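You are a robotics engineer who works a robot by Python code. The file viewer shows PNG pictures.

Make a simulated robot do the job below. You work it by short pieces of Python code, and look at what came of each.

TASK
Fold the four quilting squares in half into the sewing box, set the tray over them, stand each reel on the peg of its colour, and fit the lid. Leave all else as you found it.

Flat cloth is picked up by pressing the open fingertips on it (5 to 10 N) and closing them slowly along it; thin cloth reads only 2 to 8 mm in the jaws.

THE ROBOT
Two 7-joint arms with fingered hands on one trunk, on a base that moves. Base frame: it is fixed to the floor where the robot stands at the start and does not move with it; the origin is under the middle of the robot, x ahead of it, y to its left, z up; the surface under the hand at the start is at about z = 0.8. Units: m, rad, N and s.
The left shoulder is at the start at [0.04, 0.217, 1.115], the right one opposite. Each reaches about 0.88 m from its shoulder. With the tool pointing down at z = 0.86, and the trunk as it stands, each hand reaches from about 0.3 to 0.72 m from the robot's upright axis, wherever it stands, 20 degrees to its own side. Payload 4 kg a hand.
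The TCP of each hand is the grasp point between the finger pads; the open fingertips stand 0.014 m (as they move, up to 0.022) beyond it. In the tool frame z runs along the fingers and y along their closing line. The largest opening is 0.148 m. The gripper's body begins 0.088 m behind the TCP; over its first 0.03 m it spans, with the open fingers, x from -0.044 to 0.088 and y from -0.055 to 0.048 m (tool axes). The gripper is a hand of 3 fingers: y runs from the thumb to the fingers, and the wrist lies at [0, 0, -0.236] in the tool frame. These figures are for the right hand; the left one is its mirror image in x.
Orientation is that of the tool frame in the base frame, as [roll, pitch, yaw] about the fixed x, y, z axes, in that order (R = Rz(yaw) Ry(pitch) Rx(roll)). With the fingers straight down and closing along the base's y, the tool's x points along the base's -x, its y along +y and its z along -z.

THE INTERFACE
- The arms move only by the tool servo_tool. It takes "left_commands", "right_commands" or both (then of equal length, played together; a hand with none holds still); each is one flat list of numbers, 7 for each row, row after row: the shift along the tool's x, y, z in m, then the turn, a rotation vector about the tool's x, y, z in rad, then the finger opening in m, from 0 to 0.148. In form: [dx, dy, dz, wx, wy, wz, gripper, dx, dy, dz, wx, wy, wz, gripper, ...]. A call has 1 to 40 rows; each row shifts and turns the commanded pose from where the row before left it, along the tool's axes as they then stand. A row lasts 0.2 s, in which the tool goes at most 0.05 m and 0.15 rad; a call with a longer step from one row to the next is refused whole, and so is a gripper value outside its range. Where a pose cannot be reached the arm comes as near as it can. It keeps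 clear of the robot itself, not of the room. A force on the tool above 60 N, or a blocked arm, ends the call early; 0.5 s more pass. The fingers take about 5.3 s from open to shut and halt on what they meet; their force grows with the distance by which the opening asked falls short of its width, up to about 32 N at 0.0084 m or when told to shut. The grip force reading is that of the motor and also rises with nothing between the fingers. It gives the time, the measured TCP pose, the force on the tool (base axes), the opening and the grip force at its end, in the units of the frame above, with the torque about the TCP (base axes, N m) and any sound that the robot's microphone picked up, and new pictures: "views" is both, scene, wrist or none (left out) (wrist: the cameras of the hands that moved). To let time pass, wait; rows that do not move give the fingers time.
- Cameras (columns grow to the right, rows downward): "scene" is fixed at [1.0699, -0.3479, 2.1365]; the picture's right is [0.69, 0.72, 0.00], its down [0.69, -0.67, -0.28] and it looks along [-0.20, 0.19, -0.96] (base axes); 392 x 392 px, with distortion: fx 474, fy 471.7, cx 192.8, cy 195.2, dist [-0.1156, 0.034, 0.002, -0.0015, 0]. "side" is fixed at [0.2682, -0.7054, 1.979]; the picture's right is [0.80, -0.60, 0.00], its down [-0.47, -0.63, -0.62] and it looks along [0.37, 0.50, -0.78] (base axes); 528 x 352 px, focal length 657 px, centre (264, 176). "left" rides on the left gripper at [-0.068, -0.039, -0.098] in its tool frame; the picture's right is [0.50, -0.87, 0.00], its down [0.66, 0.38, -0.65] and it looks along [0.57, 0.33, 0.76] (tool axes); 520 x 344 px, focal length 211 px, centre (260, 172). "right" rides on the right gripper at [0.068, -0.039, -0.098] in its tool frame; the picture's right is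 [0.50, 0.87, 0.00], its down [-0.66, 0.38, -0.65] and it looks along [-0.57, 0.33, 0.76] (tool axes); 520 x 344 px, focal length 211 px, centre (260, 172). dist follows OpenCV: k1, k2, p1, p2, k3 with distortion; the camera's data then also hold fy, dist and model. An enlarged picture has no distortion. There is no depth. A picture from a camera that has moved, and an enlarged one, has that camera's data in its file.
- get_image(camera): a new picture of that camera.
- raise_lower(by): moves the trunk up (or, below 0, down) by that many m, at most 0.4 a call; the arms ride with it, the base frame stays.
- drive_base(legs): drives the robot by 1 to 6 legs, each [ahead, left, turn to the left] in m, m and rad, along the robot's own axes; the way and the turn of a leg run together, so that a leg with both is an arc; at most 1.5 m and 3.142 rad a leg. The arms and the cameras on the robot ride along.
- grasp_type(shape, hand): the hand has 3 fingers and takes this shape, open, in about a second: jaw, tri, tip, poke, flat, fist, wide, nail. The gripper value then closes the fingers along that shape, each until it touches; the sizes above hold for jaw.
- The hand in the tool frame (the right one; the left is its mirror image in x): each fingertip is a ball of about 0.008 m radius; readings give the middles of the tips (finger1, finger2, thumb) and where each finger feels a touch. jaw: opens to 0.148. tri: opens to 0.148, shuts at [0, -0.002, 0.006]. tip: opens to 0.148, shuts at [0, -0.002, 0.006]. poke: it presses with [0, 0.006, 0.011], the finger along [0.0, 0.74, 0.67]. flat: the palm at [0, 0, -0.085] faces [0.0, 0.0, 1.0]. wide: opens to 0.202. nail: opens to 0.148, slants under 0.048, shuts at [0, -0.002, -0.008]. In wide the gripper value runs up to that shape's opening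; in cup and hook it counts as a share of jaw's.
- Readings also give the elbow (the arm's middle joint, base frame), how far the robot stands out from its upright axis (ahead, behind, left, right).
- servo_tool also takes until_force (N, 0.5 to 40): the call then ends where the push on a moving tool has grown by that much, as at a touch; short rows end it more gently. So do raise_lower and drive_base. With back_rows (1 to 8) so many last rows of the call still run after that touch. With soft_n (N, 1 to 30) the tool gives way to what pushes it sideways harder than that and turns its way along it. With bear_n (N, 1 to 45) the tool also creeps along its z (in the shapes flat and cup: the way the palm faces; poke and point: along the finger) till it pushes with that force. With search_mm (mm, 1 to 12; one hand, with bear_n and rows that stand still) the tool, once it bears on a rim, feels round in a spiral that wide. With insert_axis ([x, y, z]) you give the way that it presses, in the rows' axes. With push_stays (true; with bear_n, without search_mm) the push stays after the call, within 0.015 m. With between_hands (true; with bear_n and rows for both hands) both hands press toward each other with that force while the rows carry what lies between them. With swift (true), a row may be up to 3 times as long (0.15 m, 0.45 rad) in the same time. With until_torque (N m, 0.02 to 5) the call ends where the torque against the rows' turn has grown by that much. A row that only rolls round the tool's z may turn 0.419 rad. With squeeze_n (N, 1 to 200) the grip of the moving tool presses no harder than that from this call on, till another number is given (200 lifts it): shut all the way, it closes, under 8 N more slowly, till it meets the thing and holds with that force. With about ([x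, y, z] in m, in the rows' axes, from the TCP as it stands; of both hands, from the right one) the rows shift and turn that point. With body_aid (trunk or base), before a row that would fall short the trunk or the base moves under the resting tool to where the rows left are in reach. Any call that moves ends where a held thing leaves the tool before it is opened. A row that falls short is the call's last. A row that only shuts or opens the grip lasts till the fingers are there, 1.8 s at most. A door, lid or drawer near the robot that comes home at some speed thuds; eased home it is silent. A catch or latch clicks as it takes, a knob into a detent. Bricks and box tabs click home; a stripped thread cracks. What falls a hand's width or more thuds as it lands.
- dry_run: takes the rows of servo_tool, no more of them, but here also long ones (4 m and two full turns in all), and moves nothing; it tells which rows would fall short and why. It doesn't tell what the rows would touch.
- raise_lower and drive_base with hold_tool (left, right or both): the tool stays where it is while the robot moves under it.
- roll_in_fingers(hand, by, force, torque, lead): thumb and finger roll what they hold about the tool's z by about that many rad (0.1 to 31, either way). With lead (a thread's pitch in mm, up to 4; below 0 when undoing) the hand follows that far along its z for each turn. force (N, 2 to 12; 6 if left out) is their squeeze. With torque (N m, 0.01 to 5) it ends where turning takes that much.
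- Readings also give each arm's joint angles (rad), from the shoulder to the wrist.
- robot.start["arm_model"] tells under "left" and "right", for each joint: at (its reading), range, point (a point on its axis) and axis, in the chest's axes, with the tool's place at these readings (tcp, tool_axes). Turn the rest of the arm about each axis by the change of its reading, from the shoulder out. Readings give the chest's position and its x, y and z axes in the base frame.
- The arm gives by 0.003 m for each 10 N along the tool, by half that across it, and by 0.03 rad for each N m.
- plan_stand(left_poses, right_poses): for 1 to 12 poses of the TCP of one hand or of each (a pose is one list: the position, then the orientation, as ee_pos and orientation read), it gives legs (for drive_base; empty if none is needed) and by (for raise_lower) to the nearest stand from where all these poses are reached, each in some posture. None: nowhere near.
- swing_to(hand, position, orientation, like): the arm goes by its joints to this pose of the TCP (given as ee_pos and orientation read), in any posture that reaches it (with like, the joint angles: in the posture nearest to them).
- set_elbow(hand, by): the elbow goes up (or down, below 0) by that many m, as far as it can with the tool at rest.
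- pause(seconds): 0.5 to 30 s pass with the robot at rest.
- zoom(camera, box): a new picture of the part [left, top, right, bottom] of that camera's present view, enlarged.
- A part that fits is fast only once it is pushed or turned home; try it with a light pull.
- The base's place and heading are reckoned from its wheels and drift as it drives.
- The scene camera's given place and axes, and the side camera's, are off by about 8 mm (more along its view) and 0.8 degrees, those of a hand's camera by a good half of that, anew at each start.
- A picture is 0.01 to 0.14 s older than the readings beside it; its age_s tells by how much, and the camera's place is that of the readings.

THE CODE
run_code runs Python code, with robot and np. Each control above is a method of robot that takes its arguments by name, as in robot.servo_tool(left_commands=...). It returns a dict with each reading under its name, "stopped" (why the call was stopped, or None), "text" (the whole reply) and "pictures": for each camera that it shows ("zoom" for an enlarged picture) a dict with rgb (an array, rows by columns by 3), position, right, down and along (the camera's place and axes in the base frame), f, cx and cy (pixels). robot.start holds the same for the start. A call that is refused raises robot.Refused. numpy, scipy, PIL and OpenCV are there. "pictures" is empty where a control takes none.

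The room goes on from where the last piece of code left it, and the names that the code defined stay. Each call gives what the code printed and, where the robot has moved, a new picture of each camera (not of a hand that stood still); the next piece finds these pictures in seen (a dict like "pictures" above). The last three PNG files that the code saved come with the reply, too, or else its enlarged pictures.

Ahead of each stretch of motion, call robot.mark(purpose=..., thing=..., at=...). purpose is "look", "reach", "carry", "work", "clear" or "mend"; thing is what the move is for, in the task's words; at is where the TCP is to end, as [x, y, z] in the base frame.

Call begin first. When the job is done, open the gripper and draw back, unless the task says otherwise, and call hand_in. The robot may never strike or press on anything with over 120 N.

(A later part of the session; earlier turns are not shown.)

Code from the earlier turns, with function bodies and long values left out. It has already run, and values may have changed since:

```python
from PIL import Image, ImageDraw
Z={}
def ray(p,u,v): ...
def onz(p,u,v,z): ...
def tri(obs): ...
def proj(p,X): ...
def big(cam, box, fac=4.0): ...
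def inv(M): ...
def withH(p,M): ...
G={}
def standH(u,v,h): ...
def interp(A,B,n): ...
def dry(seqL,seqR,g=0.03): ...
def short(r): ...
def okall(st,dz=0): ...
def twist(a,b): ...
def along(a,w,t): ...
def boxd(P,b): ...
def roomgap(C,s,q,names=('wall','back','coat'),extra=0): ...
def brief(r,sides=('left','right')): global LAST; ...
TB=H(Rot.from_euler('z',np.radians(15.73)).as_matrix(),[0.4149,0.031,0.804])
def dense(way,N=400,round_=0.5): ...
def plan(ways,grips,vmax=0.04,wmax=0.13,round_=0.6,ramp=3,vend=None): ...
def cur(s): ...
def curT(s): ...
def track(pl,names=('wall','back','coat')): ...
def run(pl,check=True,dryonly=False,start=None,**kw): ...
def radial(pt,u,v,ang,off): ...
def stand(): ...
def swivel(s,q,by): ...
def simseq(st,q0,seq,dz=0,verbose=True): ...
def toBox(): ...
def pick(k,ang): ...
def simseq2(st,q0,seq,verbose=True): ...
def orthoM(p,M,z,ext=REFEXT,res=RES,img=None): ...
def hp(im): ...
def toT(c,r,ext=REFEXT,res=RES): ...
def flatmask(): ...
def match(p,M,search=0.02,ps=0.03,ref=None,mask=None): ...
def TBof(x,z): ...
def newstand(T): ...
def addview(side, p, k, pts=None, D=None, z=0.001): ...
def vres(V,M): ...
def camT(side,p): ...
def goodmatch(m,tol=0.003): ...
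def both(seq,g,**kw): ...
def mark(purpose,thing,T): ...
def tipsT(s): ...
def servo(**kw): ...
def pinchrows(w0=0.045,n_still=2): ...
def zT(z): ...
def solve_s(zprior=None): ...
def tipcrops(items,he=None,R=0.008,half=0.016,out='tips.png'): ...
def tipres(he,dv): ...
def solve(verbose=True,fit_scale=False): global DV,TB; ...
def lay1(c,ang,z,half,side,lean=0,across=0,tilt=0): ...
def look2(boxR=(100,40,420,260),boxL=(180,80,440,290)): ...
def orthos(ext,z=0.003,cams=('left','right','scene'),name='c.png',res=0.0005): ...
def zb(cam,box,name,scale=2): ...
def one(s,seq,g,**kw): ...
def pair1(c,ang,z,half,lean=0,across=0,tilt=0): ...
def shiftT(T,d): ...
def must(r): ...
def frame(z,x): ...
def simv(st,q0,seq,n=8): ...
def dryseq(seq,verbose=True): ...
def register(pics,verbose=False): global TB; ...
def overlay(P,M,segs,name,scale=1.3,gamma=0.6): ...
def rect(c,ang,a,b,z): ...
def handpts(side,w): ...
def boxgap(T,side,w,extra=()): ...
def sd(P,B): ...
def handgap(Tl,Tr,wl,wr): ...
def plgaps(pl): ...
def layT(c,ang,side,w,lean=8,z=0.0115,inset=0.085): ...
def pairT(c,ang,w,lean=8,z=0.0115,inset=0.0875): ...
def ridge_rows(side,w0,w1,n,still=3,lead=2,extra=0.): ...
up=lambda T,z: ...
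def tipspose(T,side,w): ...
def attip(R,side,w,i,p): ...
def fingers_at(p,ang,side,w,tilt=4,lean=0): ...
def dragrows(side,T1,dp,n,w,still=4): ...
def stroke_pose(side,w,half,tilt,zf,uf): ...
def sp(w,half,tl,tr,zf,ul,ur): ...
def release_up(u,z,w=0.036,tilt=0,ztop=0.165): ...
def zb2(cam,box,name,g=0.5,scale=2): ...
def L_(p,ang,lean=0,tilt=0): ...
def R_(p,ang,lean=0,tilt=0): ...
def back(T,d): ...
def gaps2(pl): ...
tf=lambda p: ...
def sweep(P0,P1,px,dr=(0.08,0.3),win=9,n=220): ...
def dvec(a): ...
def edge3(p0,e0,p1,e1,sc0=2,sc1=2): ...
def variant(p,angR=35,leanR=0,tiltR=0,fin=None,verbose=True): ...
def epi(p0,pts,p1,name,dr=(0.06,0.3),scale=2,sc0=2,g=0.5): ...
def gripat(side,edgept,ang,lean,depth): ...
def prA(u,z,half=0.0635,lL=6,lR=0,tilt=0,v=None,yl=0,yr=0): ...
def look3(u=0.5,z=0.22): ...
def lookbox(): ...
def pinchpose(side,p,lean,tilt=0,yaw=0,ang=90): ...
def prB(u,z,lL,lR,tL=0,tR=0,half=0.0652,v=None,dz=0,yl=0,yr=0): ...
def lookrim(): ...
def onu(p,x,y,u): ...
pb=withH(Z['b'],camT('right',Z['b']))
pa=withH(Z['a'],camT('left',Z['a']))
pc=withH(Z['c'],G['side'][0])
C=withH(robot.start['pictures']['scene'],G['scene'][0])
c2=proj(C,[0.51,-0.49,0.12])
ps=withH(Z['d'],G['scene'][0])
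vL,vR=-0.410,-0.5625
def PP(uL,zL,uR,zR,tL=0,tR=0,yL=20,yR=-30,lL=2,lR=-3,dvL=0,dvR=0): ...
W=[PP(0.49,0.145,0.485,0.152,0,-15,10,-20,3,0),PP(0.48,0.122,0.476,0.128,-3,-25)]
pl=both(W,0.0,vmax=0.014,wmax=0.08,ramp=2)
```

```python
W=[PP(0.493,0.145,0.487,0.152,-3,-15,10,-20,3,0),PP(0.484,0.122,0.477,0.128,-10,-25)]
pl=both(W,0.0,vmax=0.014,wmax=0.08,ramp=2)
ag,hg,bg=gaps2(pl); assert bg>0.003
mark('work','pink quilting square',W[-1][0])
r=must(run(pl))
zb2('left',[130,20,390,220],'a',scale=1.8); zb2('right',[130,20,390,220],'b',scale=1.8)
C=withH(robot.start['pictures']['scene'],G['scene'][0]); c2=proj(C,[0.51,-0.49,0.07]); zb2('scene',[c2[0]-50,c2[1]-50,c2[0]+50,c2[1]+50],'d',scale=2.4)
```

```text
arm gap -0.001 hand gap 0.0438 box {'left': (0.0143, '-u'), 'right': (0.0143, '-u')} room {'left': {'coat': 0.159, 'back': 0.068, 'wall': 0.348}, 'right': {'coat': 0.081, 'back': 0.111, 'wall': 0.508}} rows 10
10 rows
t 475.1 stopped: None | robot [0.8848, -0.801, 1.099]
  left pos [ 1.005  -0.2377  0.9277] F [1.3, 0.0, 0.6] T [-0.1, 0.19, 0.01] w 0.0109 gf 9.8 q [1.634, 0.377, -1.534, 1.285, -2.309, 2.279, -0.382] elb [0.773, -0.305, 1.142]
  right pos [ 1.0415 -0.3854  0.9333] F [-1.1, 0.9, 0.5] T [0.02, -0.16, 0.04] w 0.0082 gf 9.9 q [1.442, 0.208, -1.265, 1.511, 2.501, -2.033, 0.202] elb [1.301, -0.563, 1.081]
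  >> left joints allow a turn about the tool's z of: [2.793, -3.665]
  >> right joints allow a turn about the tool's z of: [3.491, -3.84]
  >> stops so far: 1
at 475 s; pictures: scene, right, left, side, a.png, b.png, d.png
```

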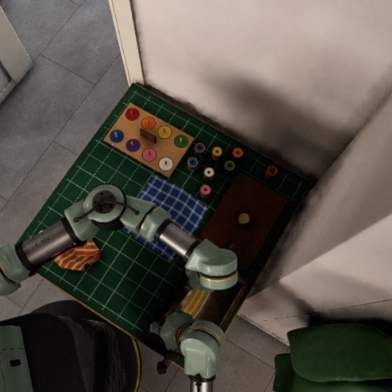

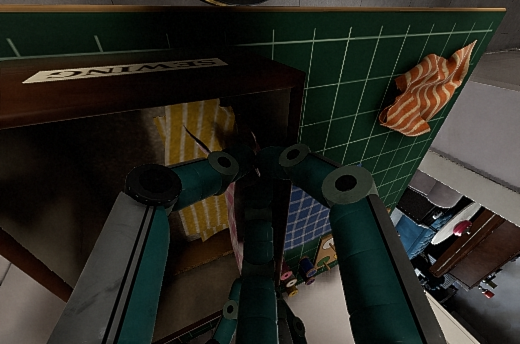

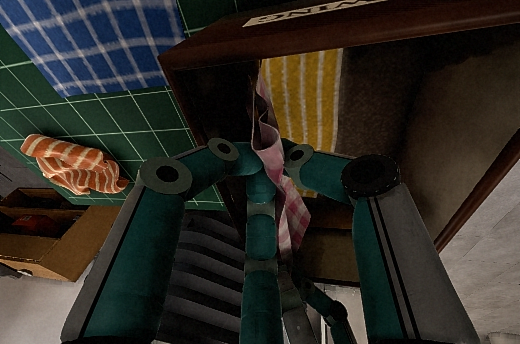

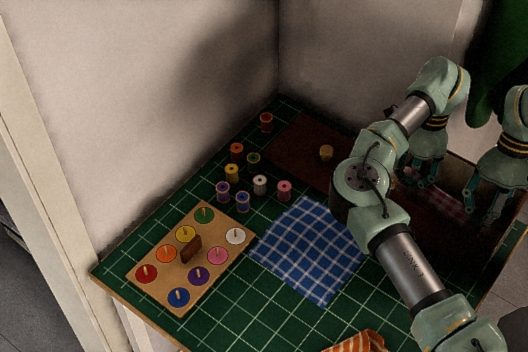

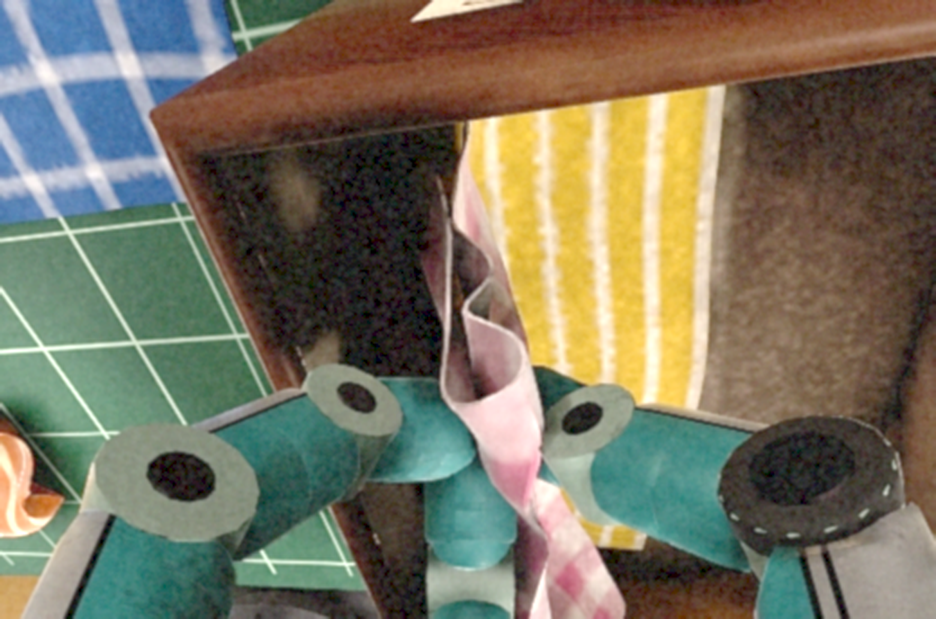

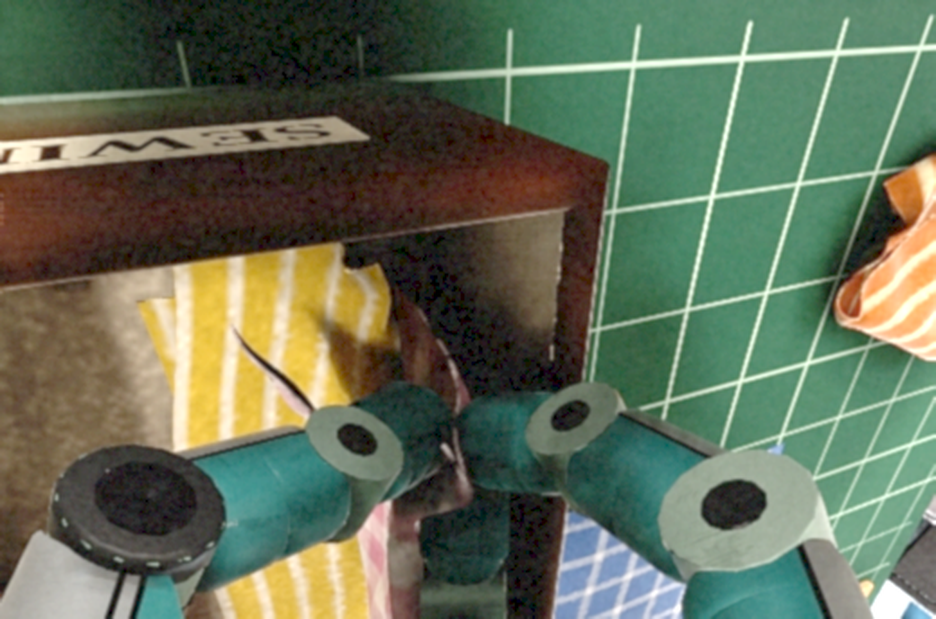

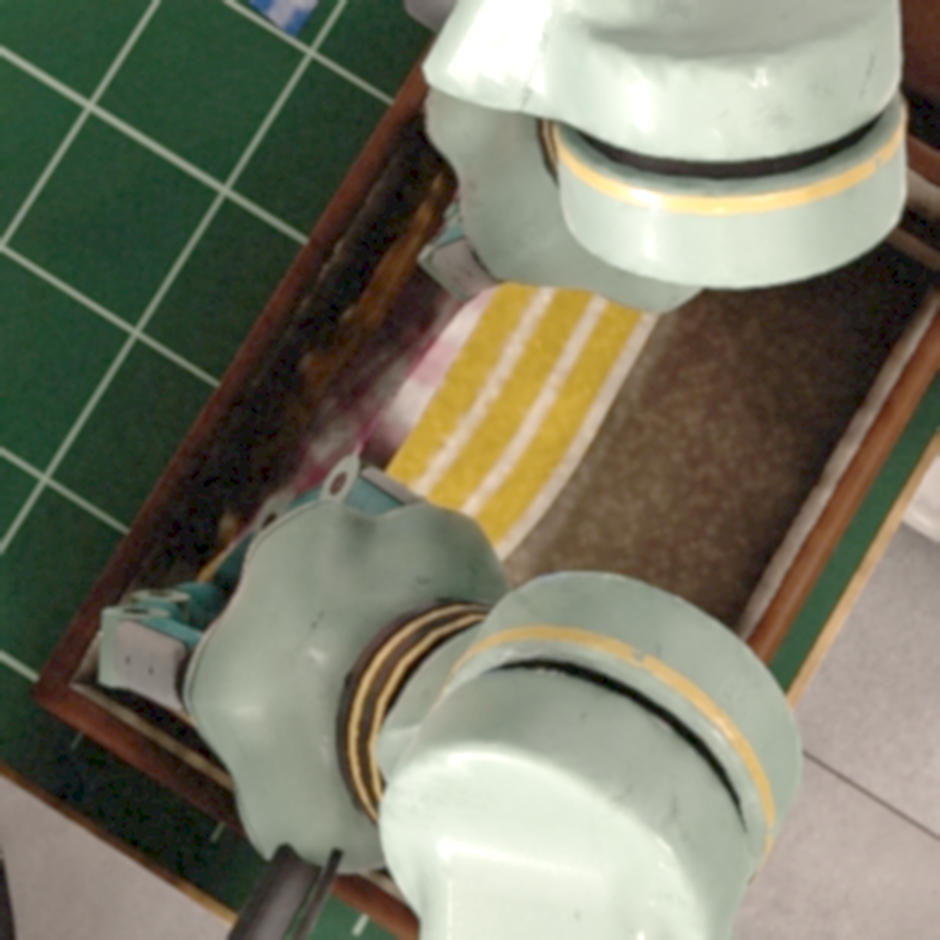

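```python
pb=withH(Z['b'],camT('right',Z['b'])); pa=withH(Z['a'],camT('left',Z['a']))
def atdist(p,x,y,P0,d):
    o,r=ray(p,x,y); b=r@(o-P0); cc=(o-P0)@(o-P0)-d*d; t=-b+np.sqrt(max(b*b-cc,0)); return np.round(o+r*t,4)
pR=tipsT('right').mean(0); pL=tipsT('left').mean(0)
print('A',atdist(pb,232/1.8,325/1.8,pR,0.079),'D',atdist(pb,391/1.8,281/1.8,pR,0.067))
print('B',atdist(pa,466/1.8,122/1.8,pL,0.094),'C',atdist(pa,440/1.8,178/1.8,pL,0.065))
W=[PP(0.486,0.10,0.479,0.106,-12,-25),PP(0.490,0.082,0.492,0.088,-12,-17),PP(0.508,0.062,0.523,0.066,-3,-4,dvL=0.001,dvR=0.002),PP(0.527,0.046,0.548,0.05,6,7,dvL=0.002,dvR=0.004),PP(0.536,0.038,0.556,0.043,12,12,dvL=0.002,dvR=0.005)]
pl=both(W,0.0,vmax=0.011,wmax=0.08,ramp=2)
print([round(np.linalg.norm((a@[0,-0.002,0.005,1]-b@[0,-0.002,0.005,1])),4) for a,b in zip(pl['left'][0],pl['right'][0])])
gaps2(pl); plgaps({s:([inv(inv(TB))@inv(TB)@x for x in pl[s][0]],pl[s][1]) for s in pl}); run(pl,dryonly=True)
```

```text
A [ 0.5076 -0.563   0.0562] D [ 0.4668 -0.5703  0.0629]
B [ 0.4703 -0.3773  0.0362] C [ 0.4695 -0.3796  0.0674]
[np.float64(0.1538), np.float64(0.1532), np.float64(0.1527), np.float64(0.1526), np.float64(0.1525), np.float64(0.1524), np.float64(0.1523), np.float64(0.1523), np.float64(0.1522), np.float64(0.1521), np.float64(0.152), np.float64(0.1513), np.float64(0.1509)]
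arm gap -0.018 hand gap 0.0436 box {'left': (0.0079, '-u'), 'right': (0.0067, '-u')} room {'left': {'coat': 0.147, 'back': 0.058, 'wall': 0.346}, 'right': {'coat': 0.081, 'back': 0.111, 'wall': 0.501}} rows 13
left [(0.0115, '-u'), (0.0079, '-u'), (0.0081, '-u'), (0.0089, '-u'), (0.0103, '-u'), (0.0117, '-u'), (0.0128, '-u'), (0.0124, '+v'), (0.012, '+v'), (0.0117, '+v'), (0.0114, '+v'), (0.0106, 'l+'), (0.0089, '+v')]
right [(0.0123, '-u'), (0.0088, '-u'), (0.0067, '-u'), (0.0101, '-u'), (0.0097, '-v'), (0.0091, '-v'), (0.0091, '-v'), (0.0095, '-v'), (0.0102, '-v'), (0.0109, '-v'), (0.0102, 'l-'), (0.0079, 'l-'), (0.0078, 'l-')]
hands [0.0449, 0.0441, 0.0436, 0.0438, 0.044, 0.0444, 0.0449, 0.0455, 0.046, 0.0459, 0.0457, 0.0452, 0.045]
DRY 13 rows: every row is in reach
at 475 s; pictures: scene, side
```

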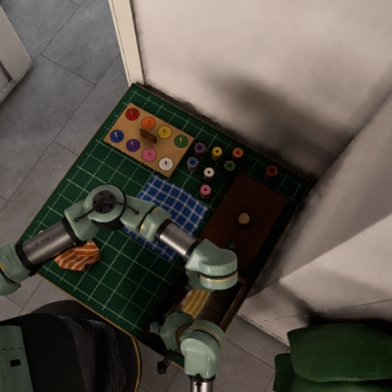

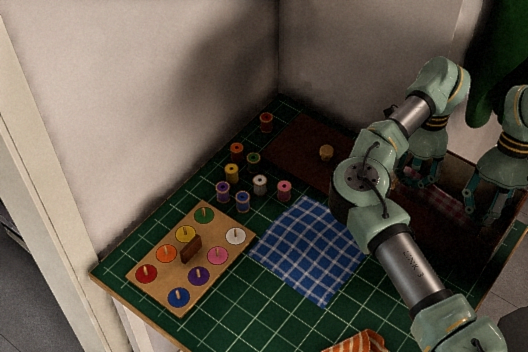

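```python
W=[PP(0.492,0.102,0.479,0.106,-10,-25),PP(0.494,0.082,0.490,0.088,-10,-18),PP(0.510,0.062,0.523,0.066,-3,-4,dvL=0.001,dvR=0.002),PP(0.528,0.046,0.548,0.05,6,7,dvL=0.002,dvR=0.004),PP(0.538,0.038,0.557,0.043,12,12,dvL=0.002,dvR=0.005)]
pl=both(W,0.0,vmax=0.011,wmax=0.08,ramp=2)
ag,hg,bg=gaps2(pl); assert bg>0.003
mark('work','pink quilting square',W[-1][0])
r=must(run(pl))
zb2('left',[80,60,440,298],'a',g=0.4,scale=2); zb2('right',[80,60,440,298],'b',g=0.4,scale=2)
zb2('scene',[c2[0]-50,c2[1]-50,c2[0]+50,c2[1]+50],'d',scale=2.4)
```

```text
arm gap -0.018 hand gap 0.0431 box {'left': (0.0089, '+v'), 'right': (0.0064, '-u')} room {'left': {'coat': 0.15, 'back': 0.061, 'wall': 0.346}, 'right': {'coat': 0.081, 'back': 0.111, 'wall': 0.502}} rows 13
13 rows
t 478.9 stopped: None | robot [0.8848, -0.801, 1.099]
  left pos [ 1.0546 -0.2218  0.8427] F [0.2, 0.4, -0.1] T [-0.1, 0.04, 0.01] w 0.0109 gf 9.6 q [1.319, 0.466, -1.265, 1.45, -2.389, 1.829, -0.12] elb [0.736, -0.308, 1.04]
  right pos [ 1.1138 -0.3596  0.8483] F [1.2, 0.4, -0.4] T [-0.03, 0.19, 0.03] w 0.0082 gf 9.7 q [1.489, 0.127, -1.567, 1.583, 2.112, -2.164, 0.407] elb [1.275, -0.545, 1.086]
  >> left joints allow a turn about the tool's z of: [2.967, -3.316]
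  >> right joints allow a turn about the tool's z of: [3.316, -3.665]
  >> stops so far: 1
at 479 s; pictures: scene, right, left, side, a.png, b.png, d.png
```

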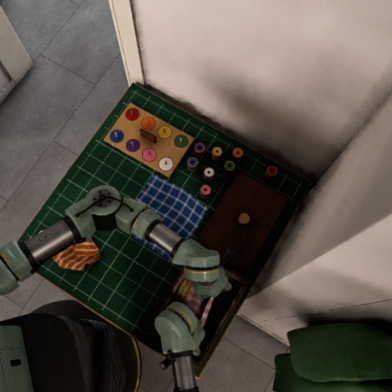

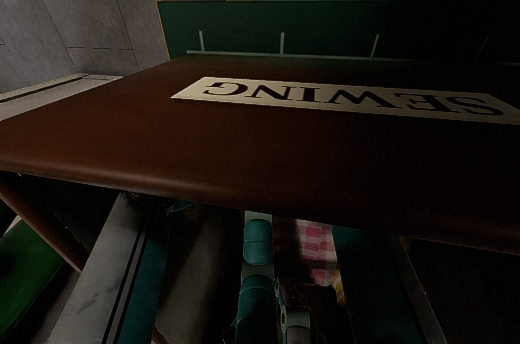

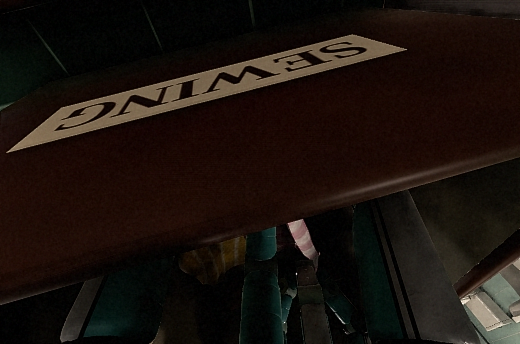

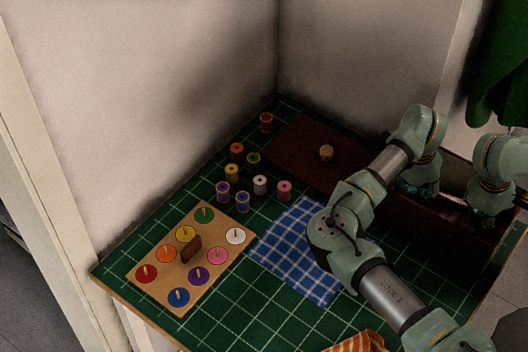

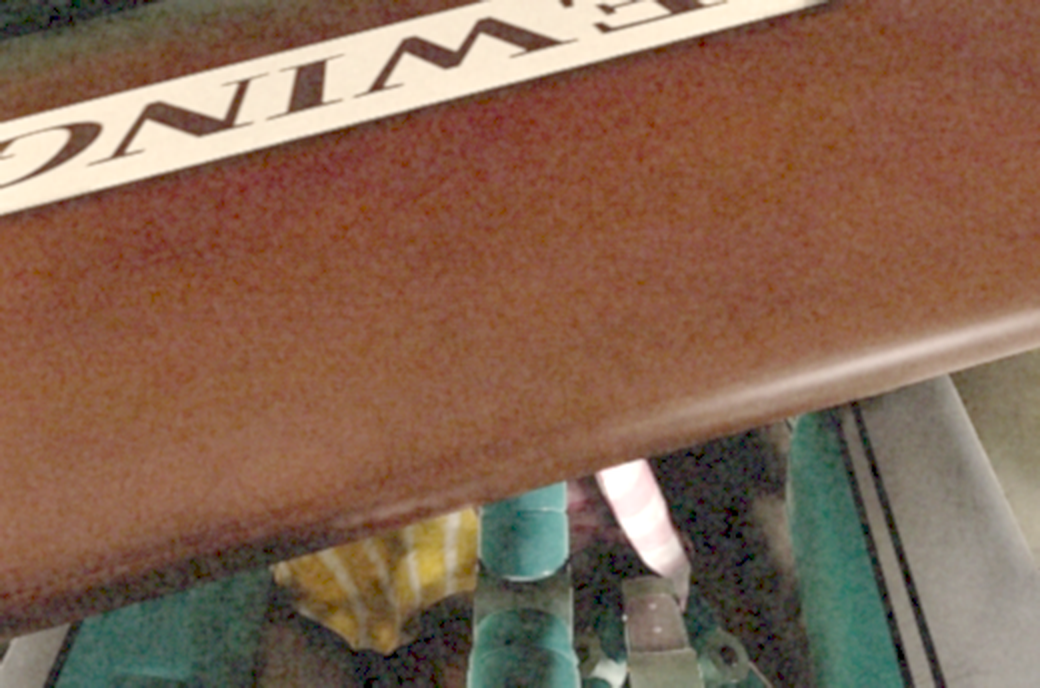

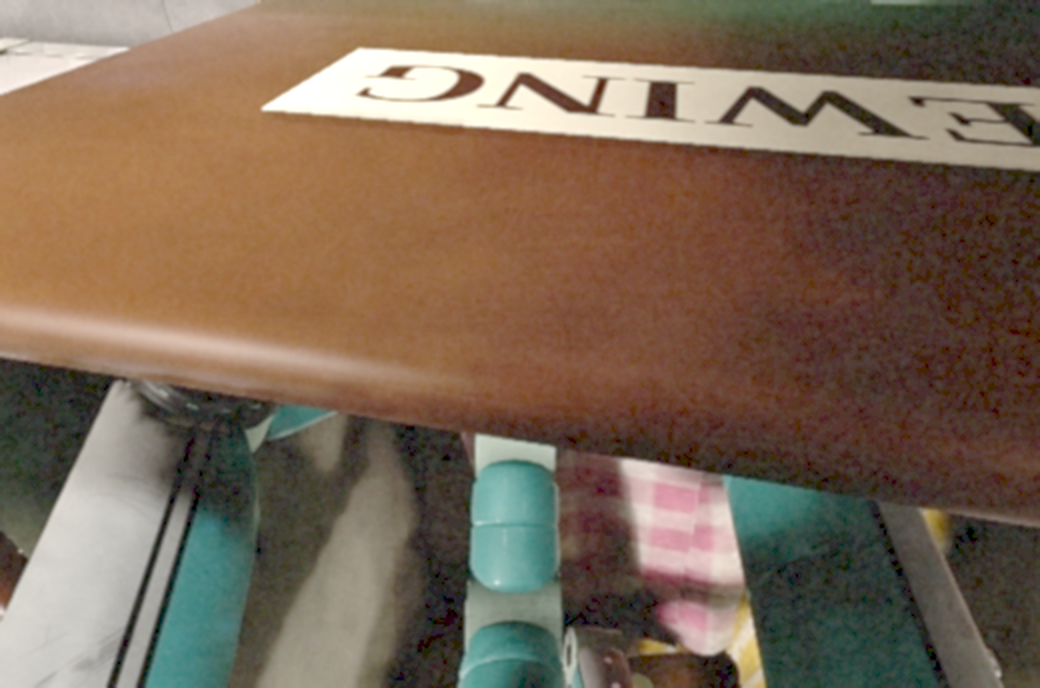

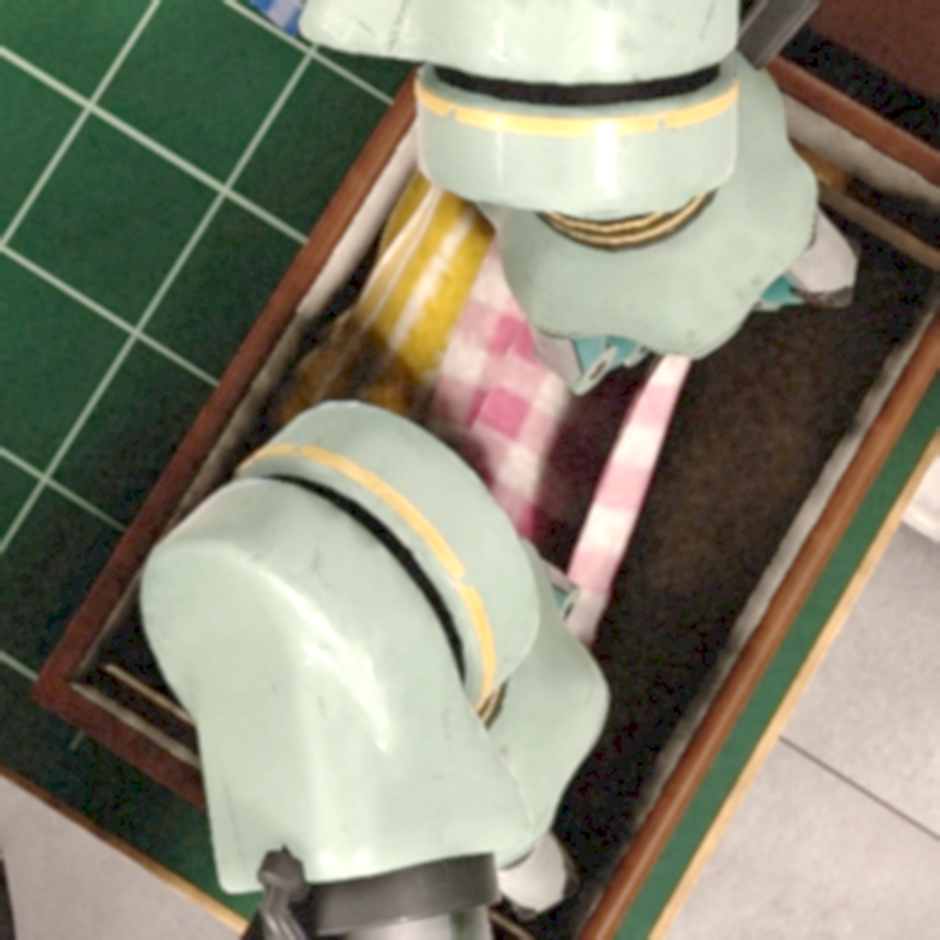

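```python
w=0.032
W0=PP(0.538,0.040,0.556,0.046,12,12,dvL=0.001,dvR=0.007)
pl={s:(list(interp(cur(s),TB@W0[i],3))+[TB@W0[i]]*3,[0.016,0.022,0.027,w,w,w]) for i,s in enumerate(('left','right'))}
W=[PP(0.55,0.06,0.56,0.066,12,14,dvL=0.001,dvR=0.008),PP(0.55,0.11,0.555,0.11,10,10,dvL=0.001,dvR=0.008),PP(0.525,0.19,0.525,0.19,2,2,5,-8,4,3)]
p2=plan({s:[TB@W0[i]]+[TB@x[i] for x in W] for i,s in enumerate(('left','right'))},{'left':w,'right':w},vmax=[0.008,0.012,0.02,0.025],ramp=2)
pl={s:(pl[s][0]+p2[s][0],pl[s][1]+p2[s][1]) for s in pl}
ag,hg,bg=gaps2(pl); assert bg>0.002
mark('clear','pink quilting square',W[-1][0])
r=must(run(pl))
zb2('left',[110,0,410,198],'a',g=0.5,scale=2); zb2('right',[110,0,410,198],'b',g=0.5,scale=2)
zb2('scene',[c2[0]-50,c2[1]-50,c2[0]+50,c2[1]+50],'d',scale=2.4)
```

```text
arm gap -0.022 hand gap 0.0247 box {'left': (0.0048, 'l+'), 'right': (0.0032, '+u')} room {'left': {'coat': 0.164, 'back': 0.066, 'wall': 0.346}, 'right': {'coat': 0.105, 'back': 0.136, 'wall': 0.498}} rows 17
17 rows
t 483.4 stopped: None | robot [0.8848, -0.801, 1.099]
  left pos [ 1.0451 -0.228   0.9951] F [0.4, 0.7, -0.4] T [-0.12, 0.07, -0.02] w 0.0326 gf 0.0 q [1.702, 0.375, -1.424, 1.246, -2.22, 2.178, -0.599] elb [0.772, -0.308, 1.171]
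  right pos [ 1.0855 -0.3738  0.9947] F [0.3, 0.8, 0.2] T [-0.15, 0.05, 0.0] w 0.0328 gf 0.1 q [1.681, 0.188, -1.354, 1.667, 2.424, -2.229, 0.106] elb [1.294, -0.559, 1.167]
  >> left joints allow a turn about the tool's z of: [2.443, -3.84]
  >> right joints allow a turn about the tool's z of: [3.84, -3.491]
  >> stops so far: 1
at 483 s; pictures: scene, right, left, side, a.png, b.png, d.png
```

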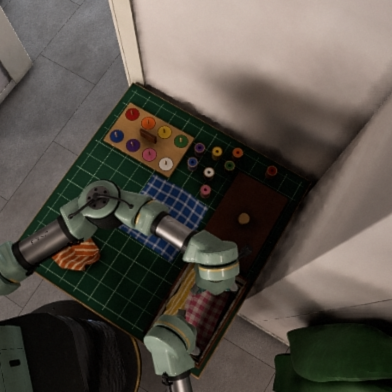

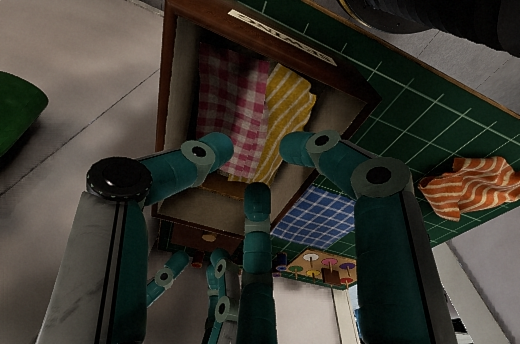

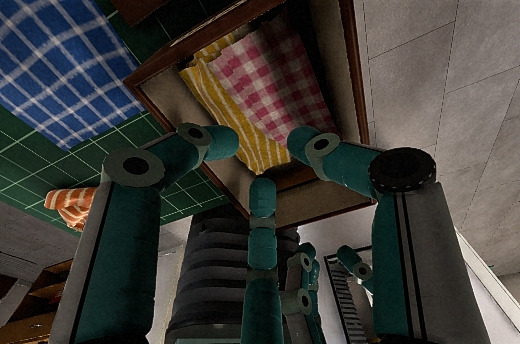

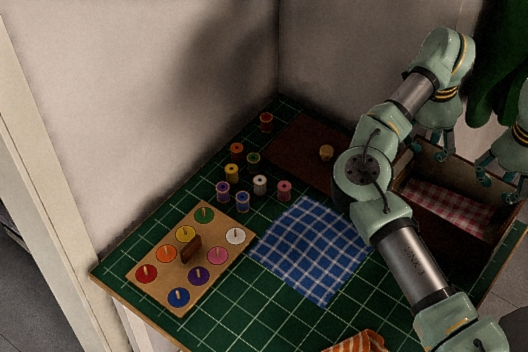

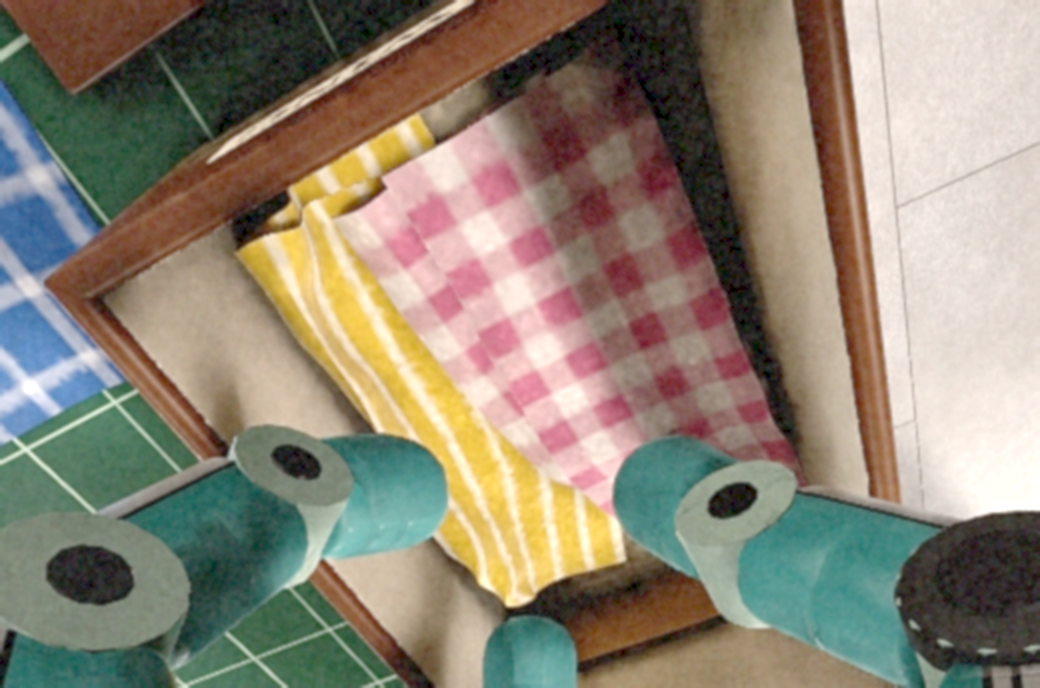

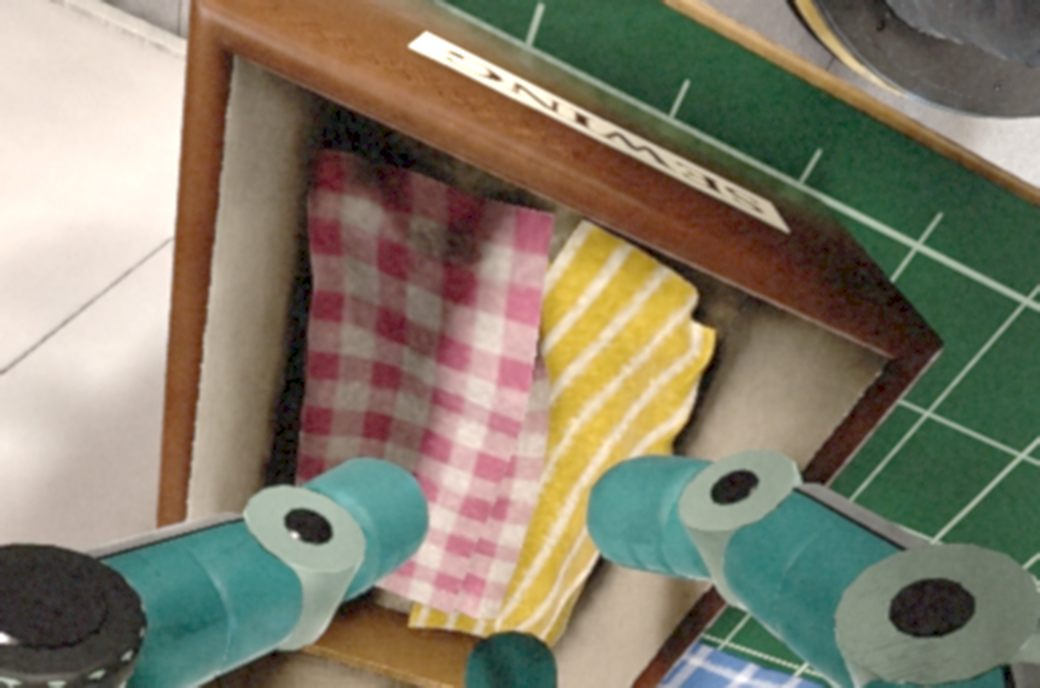

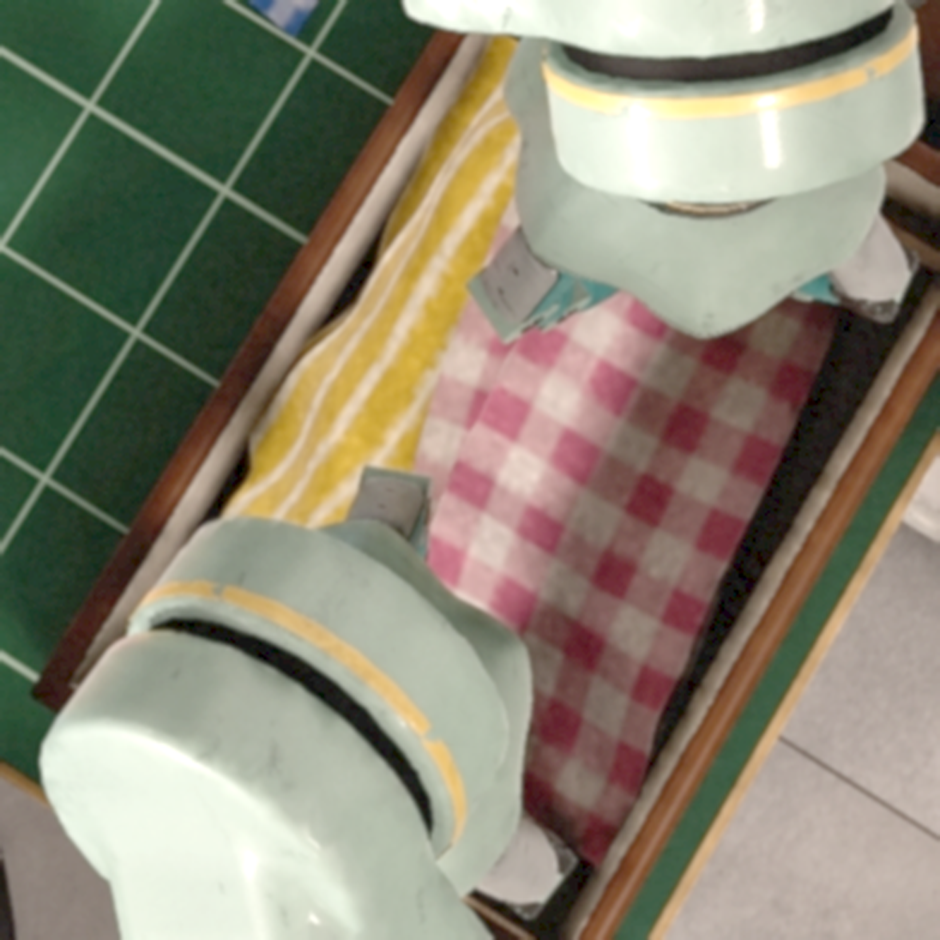

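```python
pb=withH(Z['b'],camT('right',Z['b'])); pa=withH(Z['a'],camT('left',Z['a']))
print('pink B',np.round(onz(pa,333/2,218/2,0.024),3),'C',np.round(onz(pa,383/2,177/2,0.027),3),'D',np.round(onz(pb,553/2,213/2,0.024),3),'fold',np.round(onz(pb,318/2,150/2,0.02),3),np.round(onz(pa,620/2,50/2,0.02),3))
orthos((-0.02,0.25,-0.64,-0.40),z=0.012,cams=('scene','side'),name='c.png',res=0.0005)
zb2('right',[400,120,520,240],'b',scale=2); zb2('left',[20,160,140,240],'a',scale=2)
```

```text
pink B [ 0.478 -0.381  0.024] C [ 0.5   -0.378  0.027] D [ 0.526 -0.574  0.024] fold [ 0.602 -0.561  0.02 ] [ 0.579 -0.38   0.02 ]
at 483 s; pictures: c.png, b.png, a.png
```

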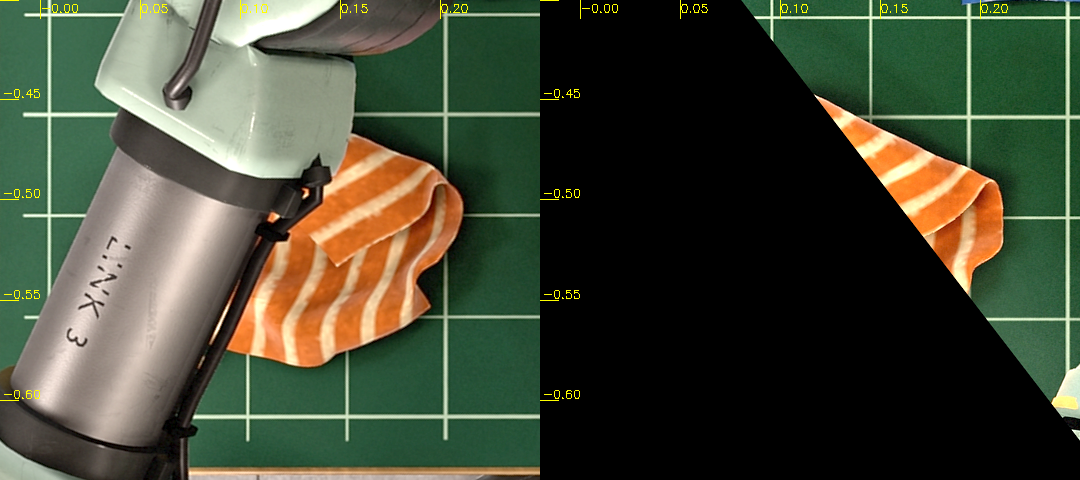

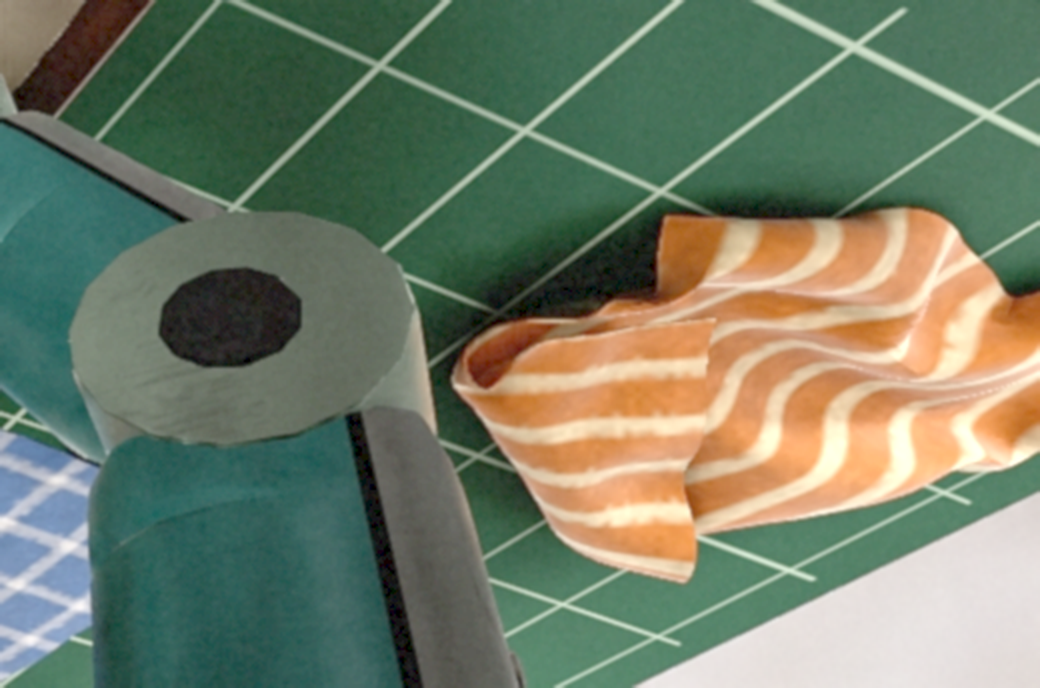

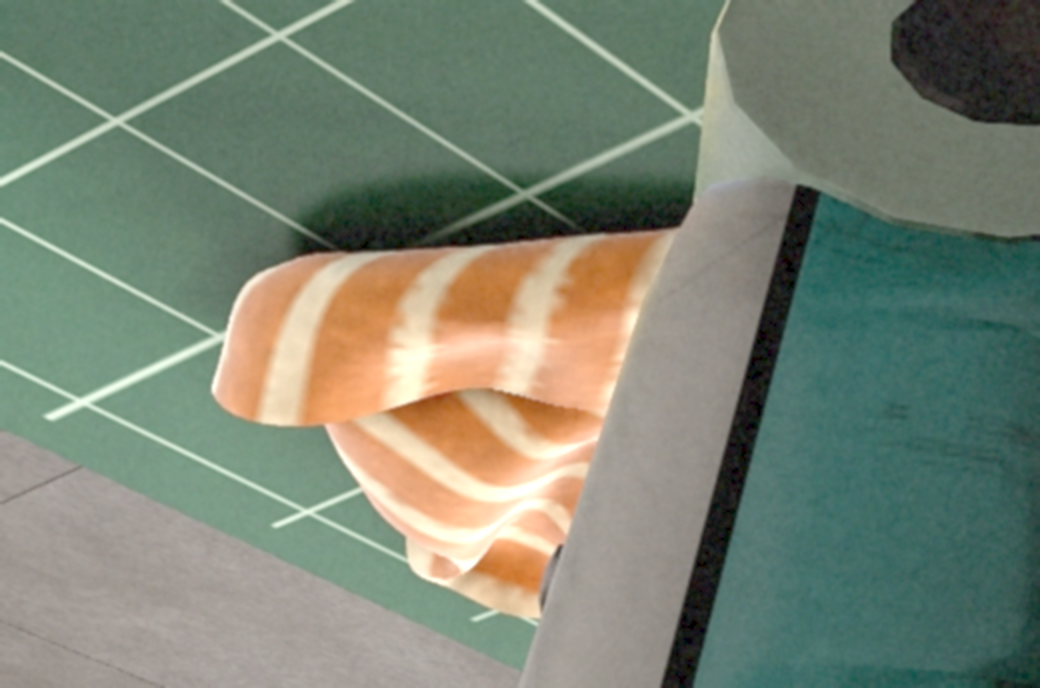

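```python
pb=withH(Z['b'],camT('right',Z['b']))
C=withH(robot.start['pictures']['scene'],G['scene'][0]); c2=proj(C,[0.135,-0.52,0.01]); zb2('scene',[c2[0]-35,c2[1]-35,c2[0]+35,c2[1]+35],'d',scale=2.4); ps=withH(Z['d'],G['scene'][0])
epi(pb,[(715,320),(665,215),(455,385),(915,208),(690,580),(540,340)],ps,'e',dr=(0.4,0.62),scale=2.4)
zb2('right',[440,130,520,230],'f',scale=2)
```

```text
at 483 s; pictures: d.png, e.png, f.png
```

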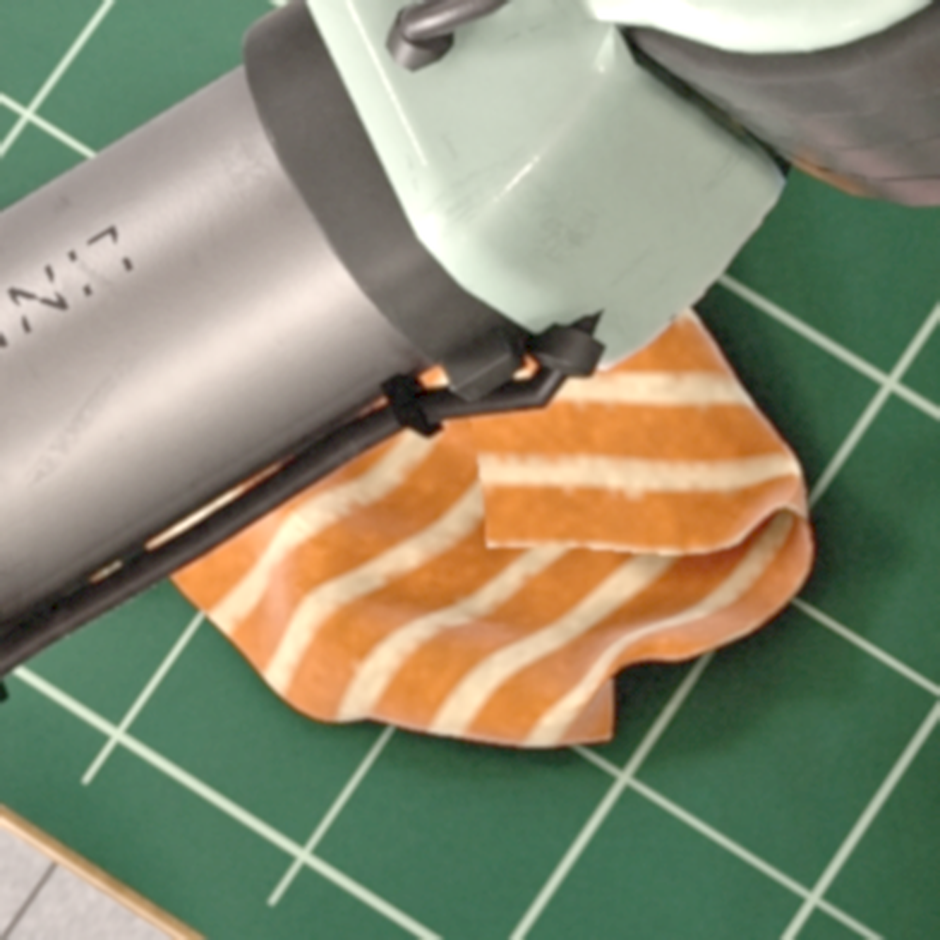

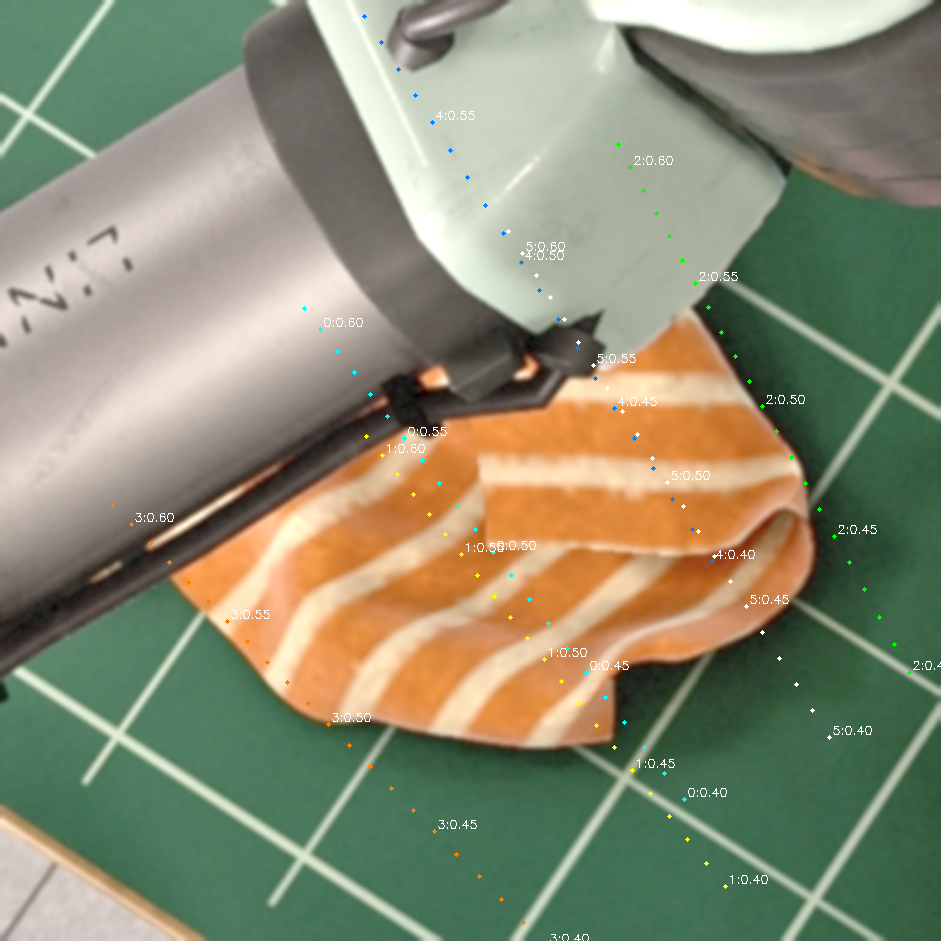

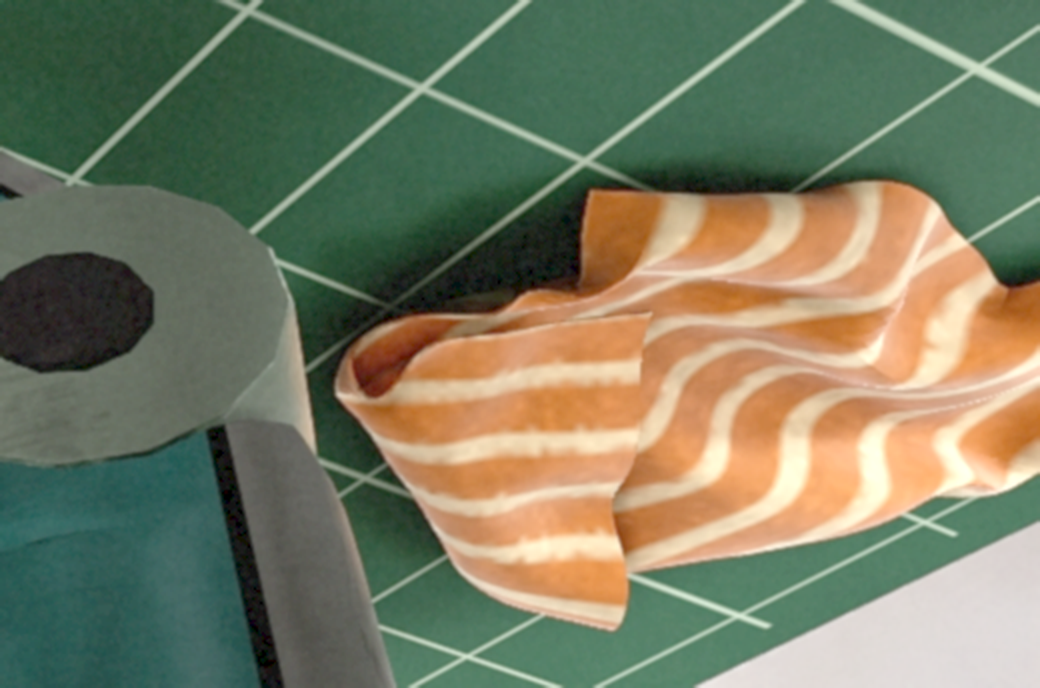

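```python
for n,(a,b) in {'K1':((715,320),(488,545)),'K2':((665,215),(611,740)),'loop':((470,390),(795,480)),'loop in':((520,345),(740,535)),'edge wave':((915,208),(320,720)),'stripe end':((707,368),(482,467)),'wave':((690,295),(630,655))}.items():
    print(n,tri([(pb,a[0]/2,a[1]/2),(ps,b[0]/2.4,b[1]/2.4)]))
def stripe(e0,e1): return edge3(pb,e0,ps,e1,sc1=2.4)
_=stripe([(715,320),(660,325),(600,330),(550,337),(515,355),(490,387)],[(488,545),(560,546),(640,549),(700,552),(745,533),(780,510),(803,510)])
print('edge K1-K4')
_=stripe([(707,368),(700,430),(688,470),(692,520)],[(488,545),(482,467),(470,400),(440,375),(420,340)])
```

```text
K1 (array([ 0.1455, -0.5327,  0.0034]), [0.0, 0.0])
K2 (array([ 0.1927, -0.5537,  0.0015]), [0.0002, 0.0002])
loop (array([ 0.1972, -0.4865,  0.014 ]), [0.0006, 0.0006])
loop in (array([ 0.192 , -0.5029,  0.0073]), [0.001, 0.001])
edge wave (array([ 0.1363, -0.5828,  0.0019]), [0.0003, 0.0003])
stripe end (array([ 0.1356, -0.5197,  0.0081]), [0.0003, 0.0003])
wave (array([ 0.1898, -0.5401,  0.0228]), [0.0041, 0.0041])
[715. 320.] [488. 545.] [ 0.1455 -0.5327  0.0034] 0.0
[660. 325.] [554. 546.] [ 0.1582 -0.5251  0.0039] 0.0001
[600. 330.] [630. 549.] [ 0.173  -0.5169  0.0049] 0.0001
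[550. 337.] [698. 552.] [ 0.1867 -0.5099  0.0074] 0.0
[515. 355.] [741. 535.] [ 0.1935 -0.5018  0.0107] 0.0
[490. 387.] [779. 511.] [ 0.1998 -0.4935  0.0194] 0.0001
edge K1-K4
[707. 368.] [482. 474.] [ 0.137  -0.5204  0.0091] 0.0
[700. 430.] [470. 400.] [ 0.1291 -0.5074  0.02  ] 0.0016
[688. 470.] [470. 400.] [ 0.1349 -0.5041  0.0336] 0.0055
[692. 520.] [470. 400.] [ 0.1419 -0.5021  0.052 ] 0.0082
at 483 s; pictures: none, as the robot has not moved
```

```python
G0=L_((0.168,-0.483,0.085),157,0)
pl=one('left',[L_((0.42,-0.42,0.20),105,3),L_((0.22,-0.47,0.15),145,0),G0],[0.032,0.04,0.05,0.05],vmax=0.04,wmax=0.13)
gaps2(pl); print(track(pl,('box','table')))
mark('reach','orange quilting square',G0)
r=must(run(pl))
PL=big('left',[0,0,520,344],1.5)
zb2('left',[130,20,390,200],'a',scale=2)
C=withH(robot.start['pictures']['side'],G['side'][0]); c2=proj(C,[0.15,-0.47,0.02]); zb2('side',[c2[0]-55,352-73,c2[0]+55,352],'c',scale=2)
zb2('right',[420,130,520,230],'b',scale=2)
```

```text
arm gap 0.013 hand gap 0.0425 box {'left': (0.0619, '-u')} room {'left': {'coat': 0.176, 'back': 0.079, 'wall': 0.352}} rows 12
{'left': (array([ 1.12,  1.34, -1.06,  2.49, -2.28,  2.09,  0.77]), array([-0.103, -0.425,  0.287]), {'box': 0.056, 'table': 0.065})}
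12 rows
t 486.4 stopped: None | robot [0.8848, -0.801, 1.099]
  left pos [ 0.7213 -0.394   0.8861] F [1.0, 0.5, 0.1] T [-0.07, 0.17, 0.01] w 0.0494 gf 0.0 q [1.171, 1.346, -1.075, 2.519, -2.257, 2.105, 0.777] elb [0.445, -0.413, 1.087]
  >> left joints allow a turn about the tool's z of: [3.84, -2.793]
  >> stops so far: 1
at 486 s; pictures: scene, left, side, a.png, c.png, b.png
```

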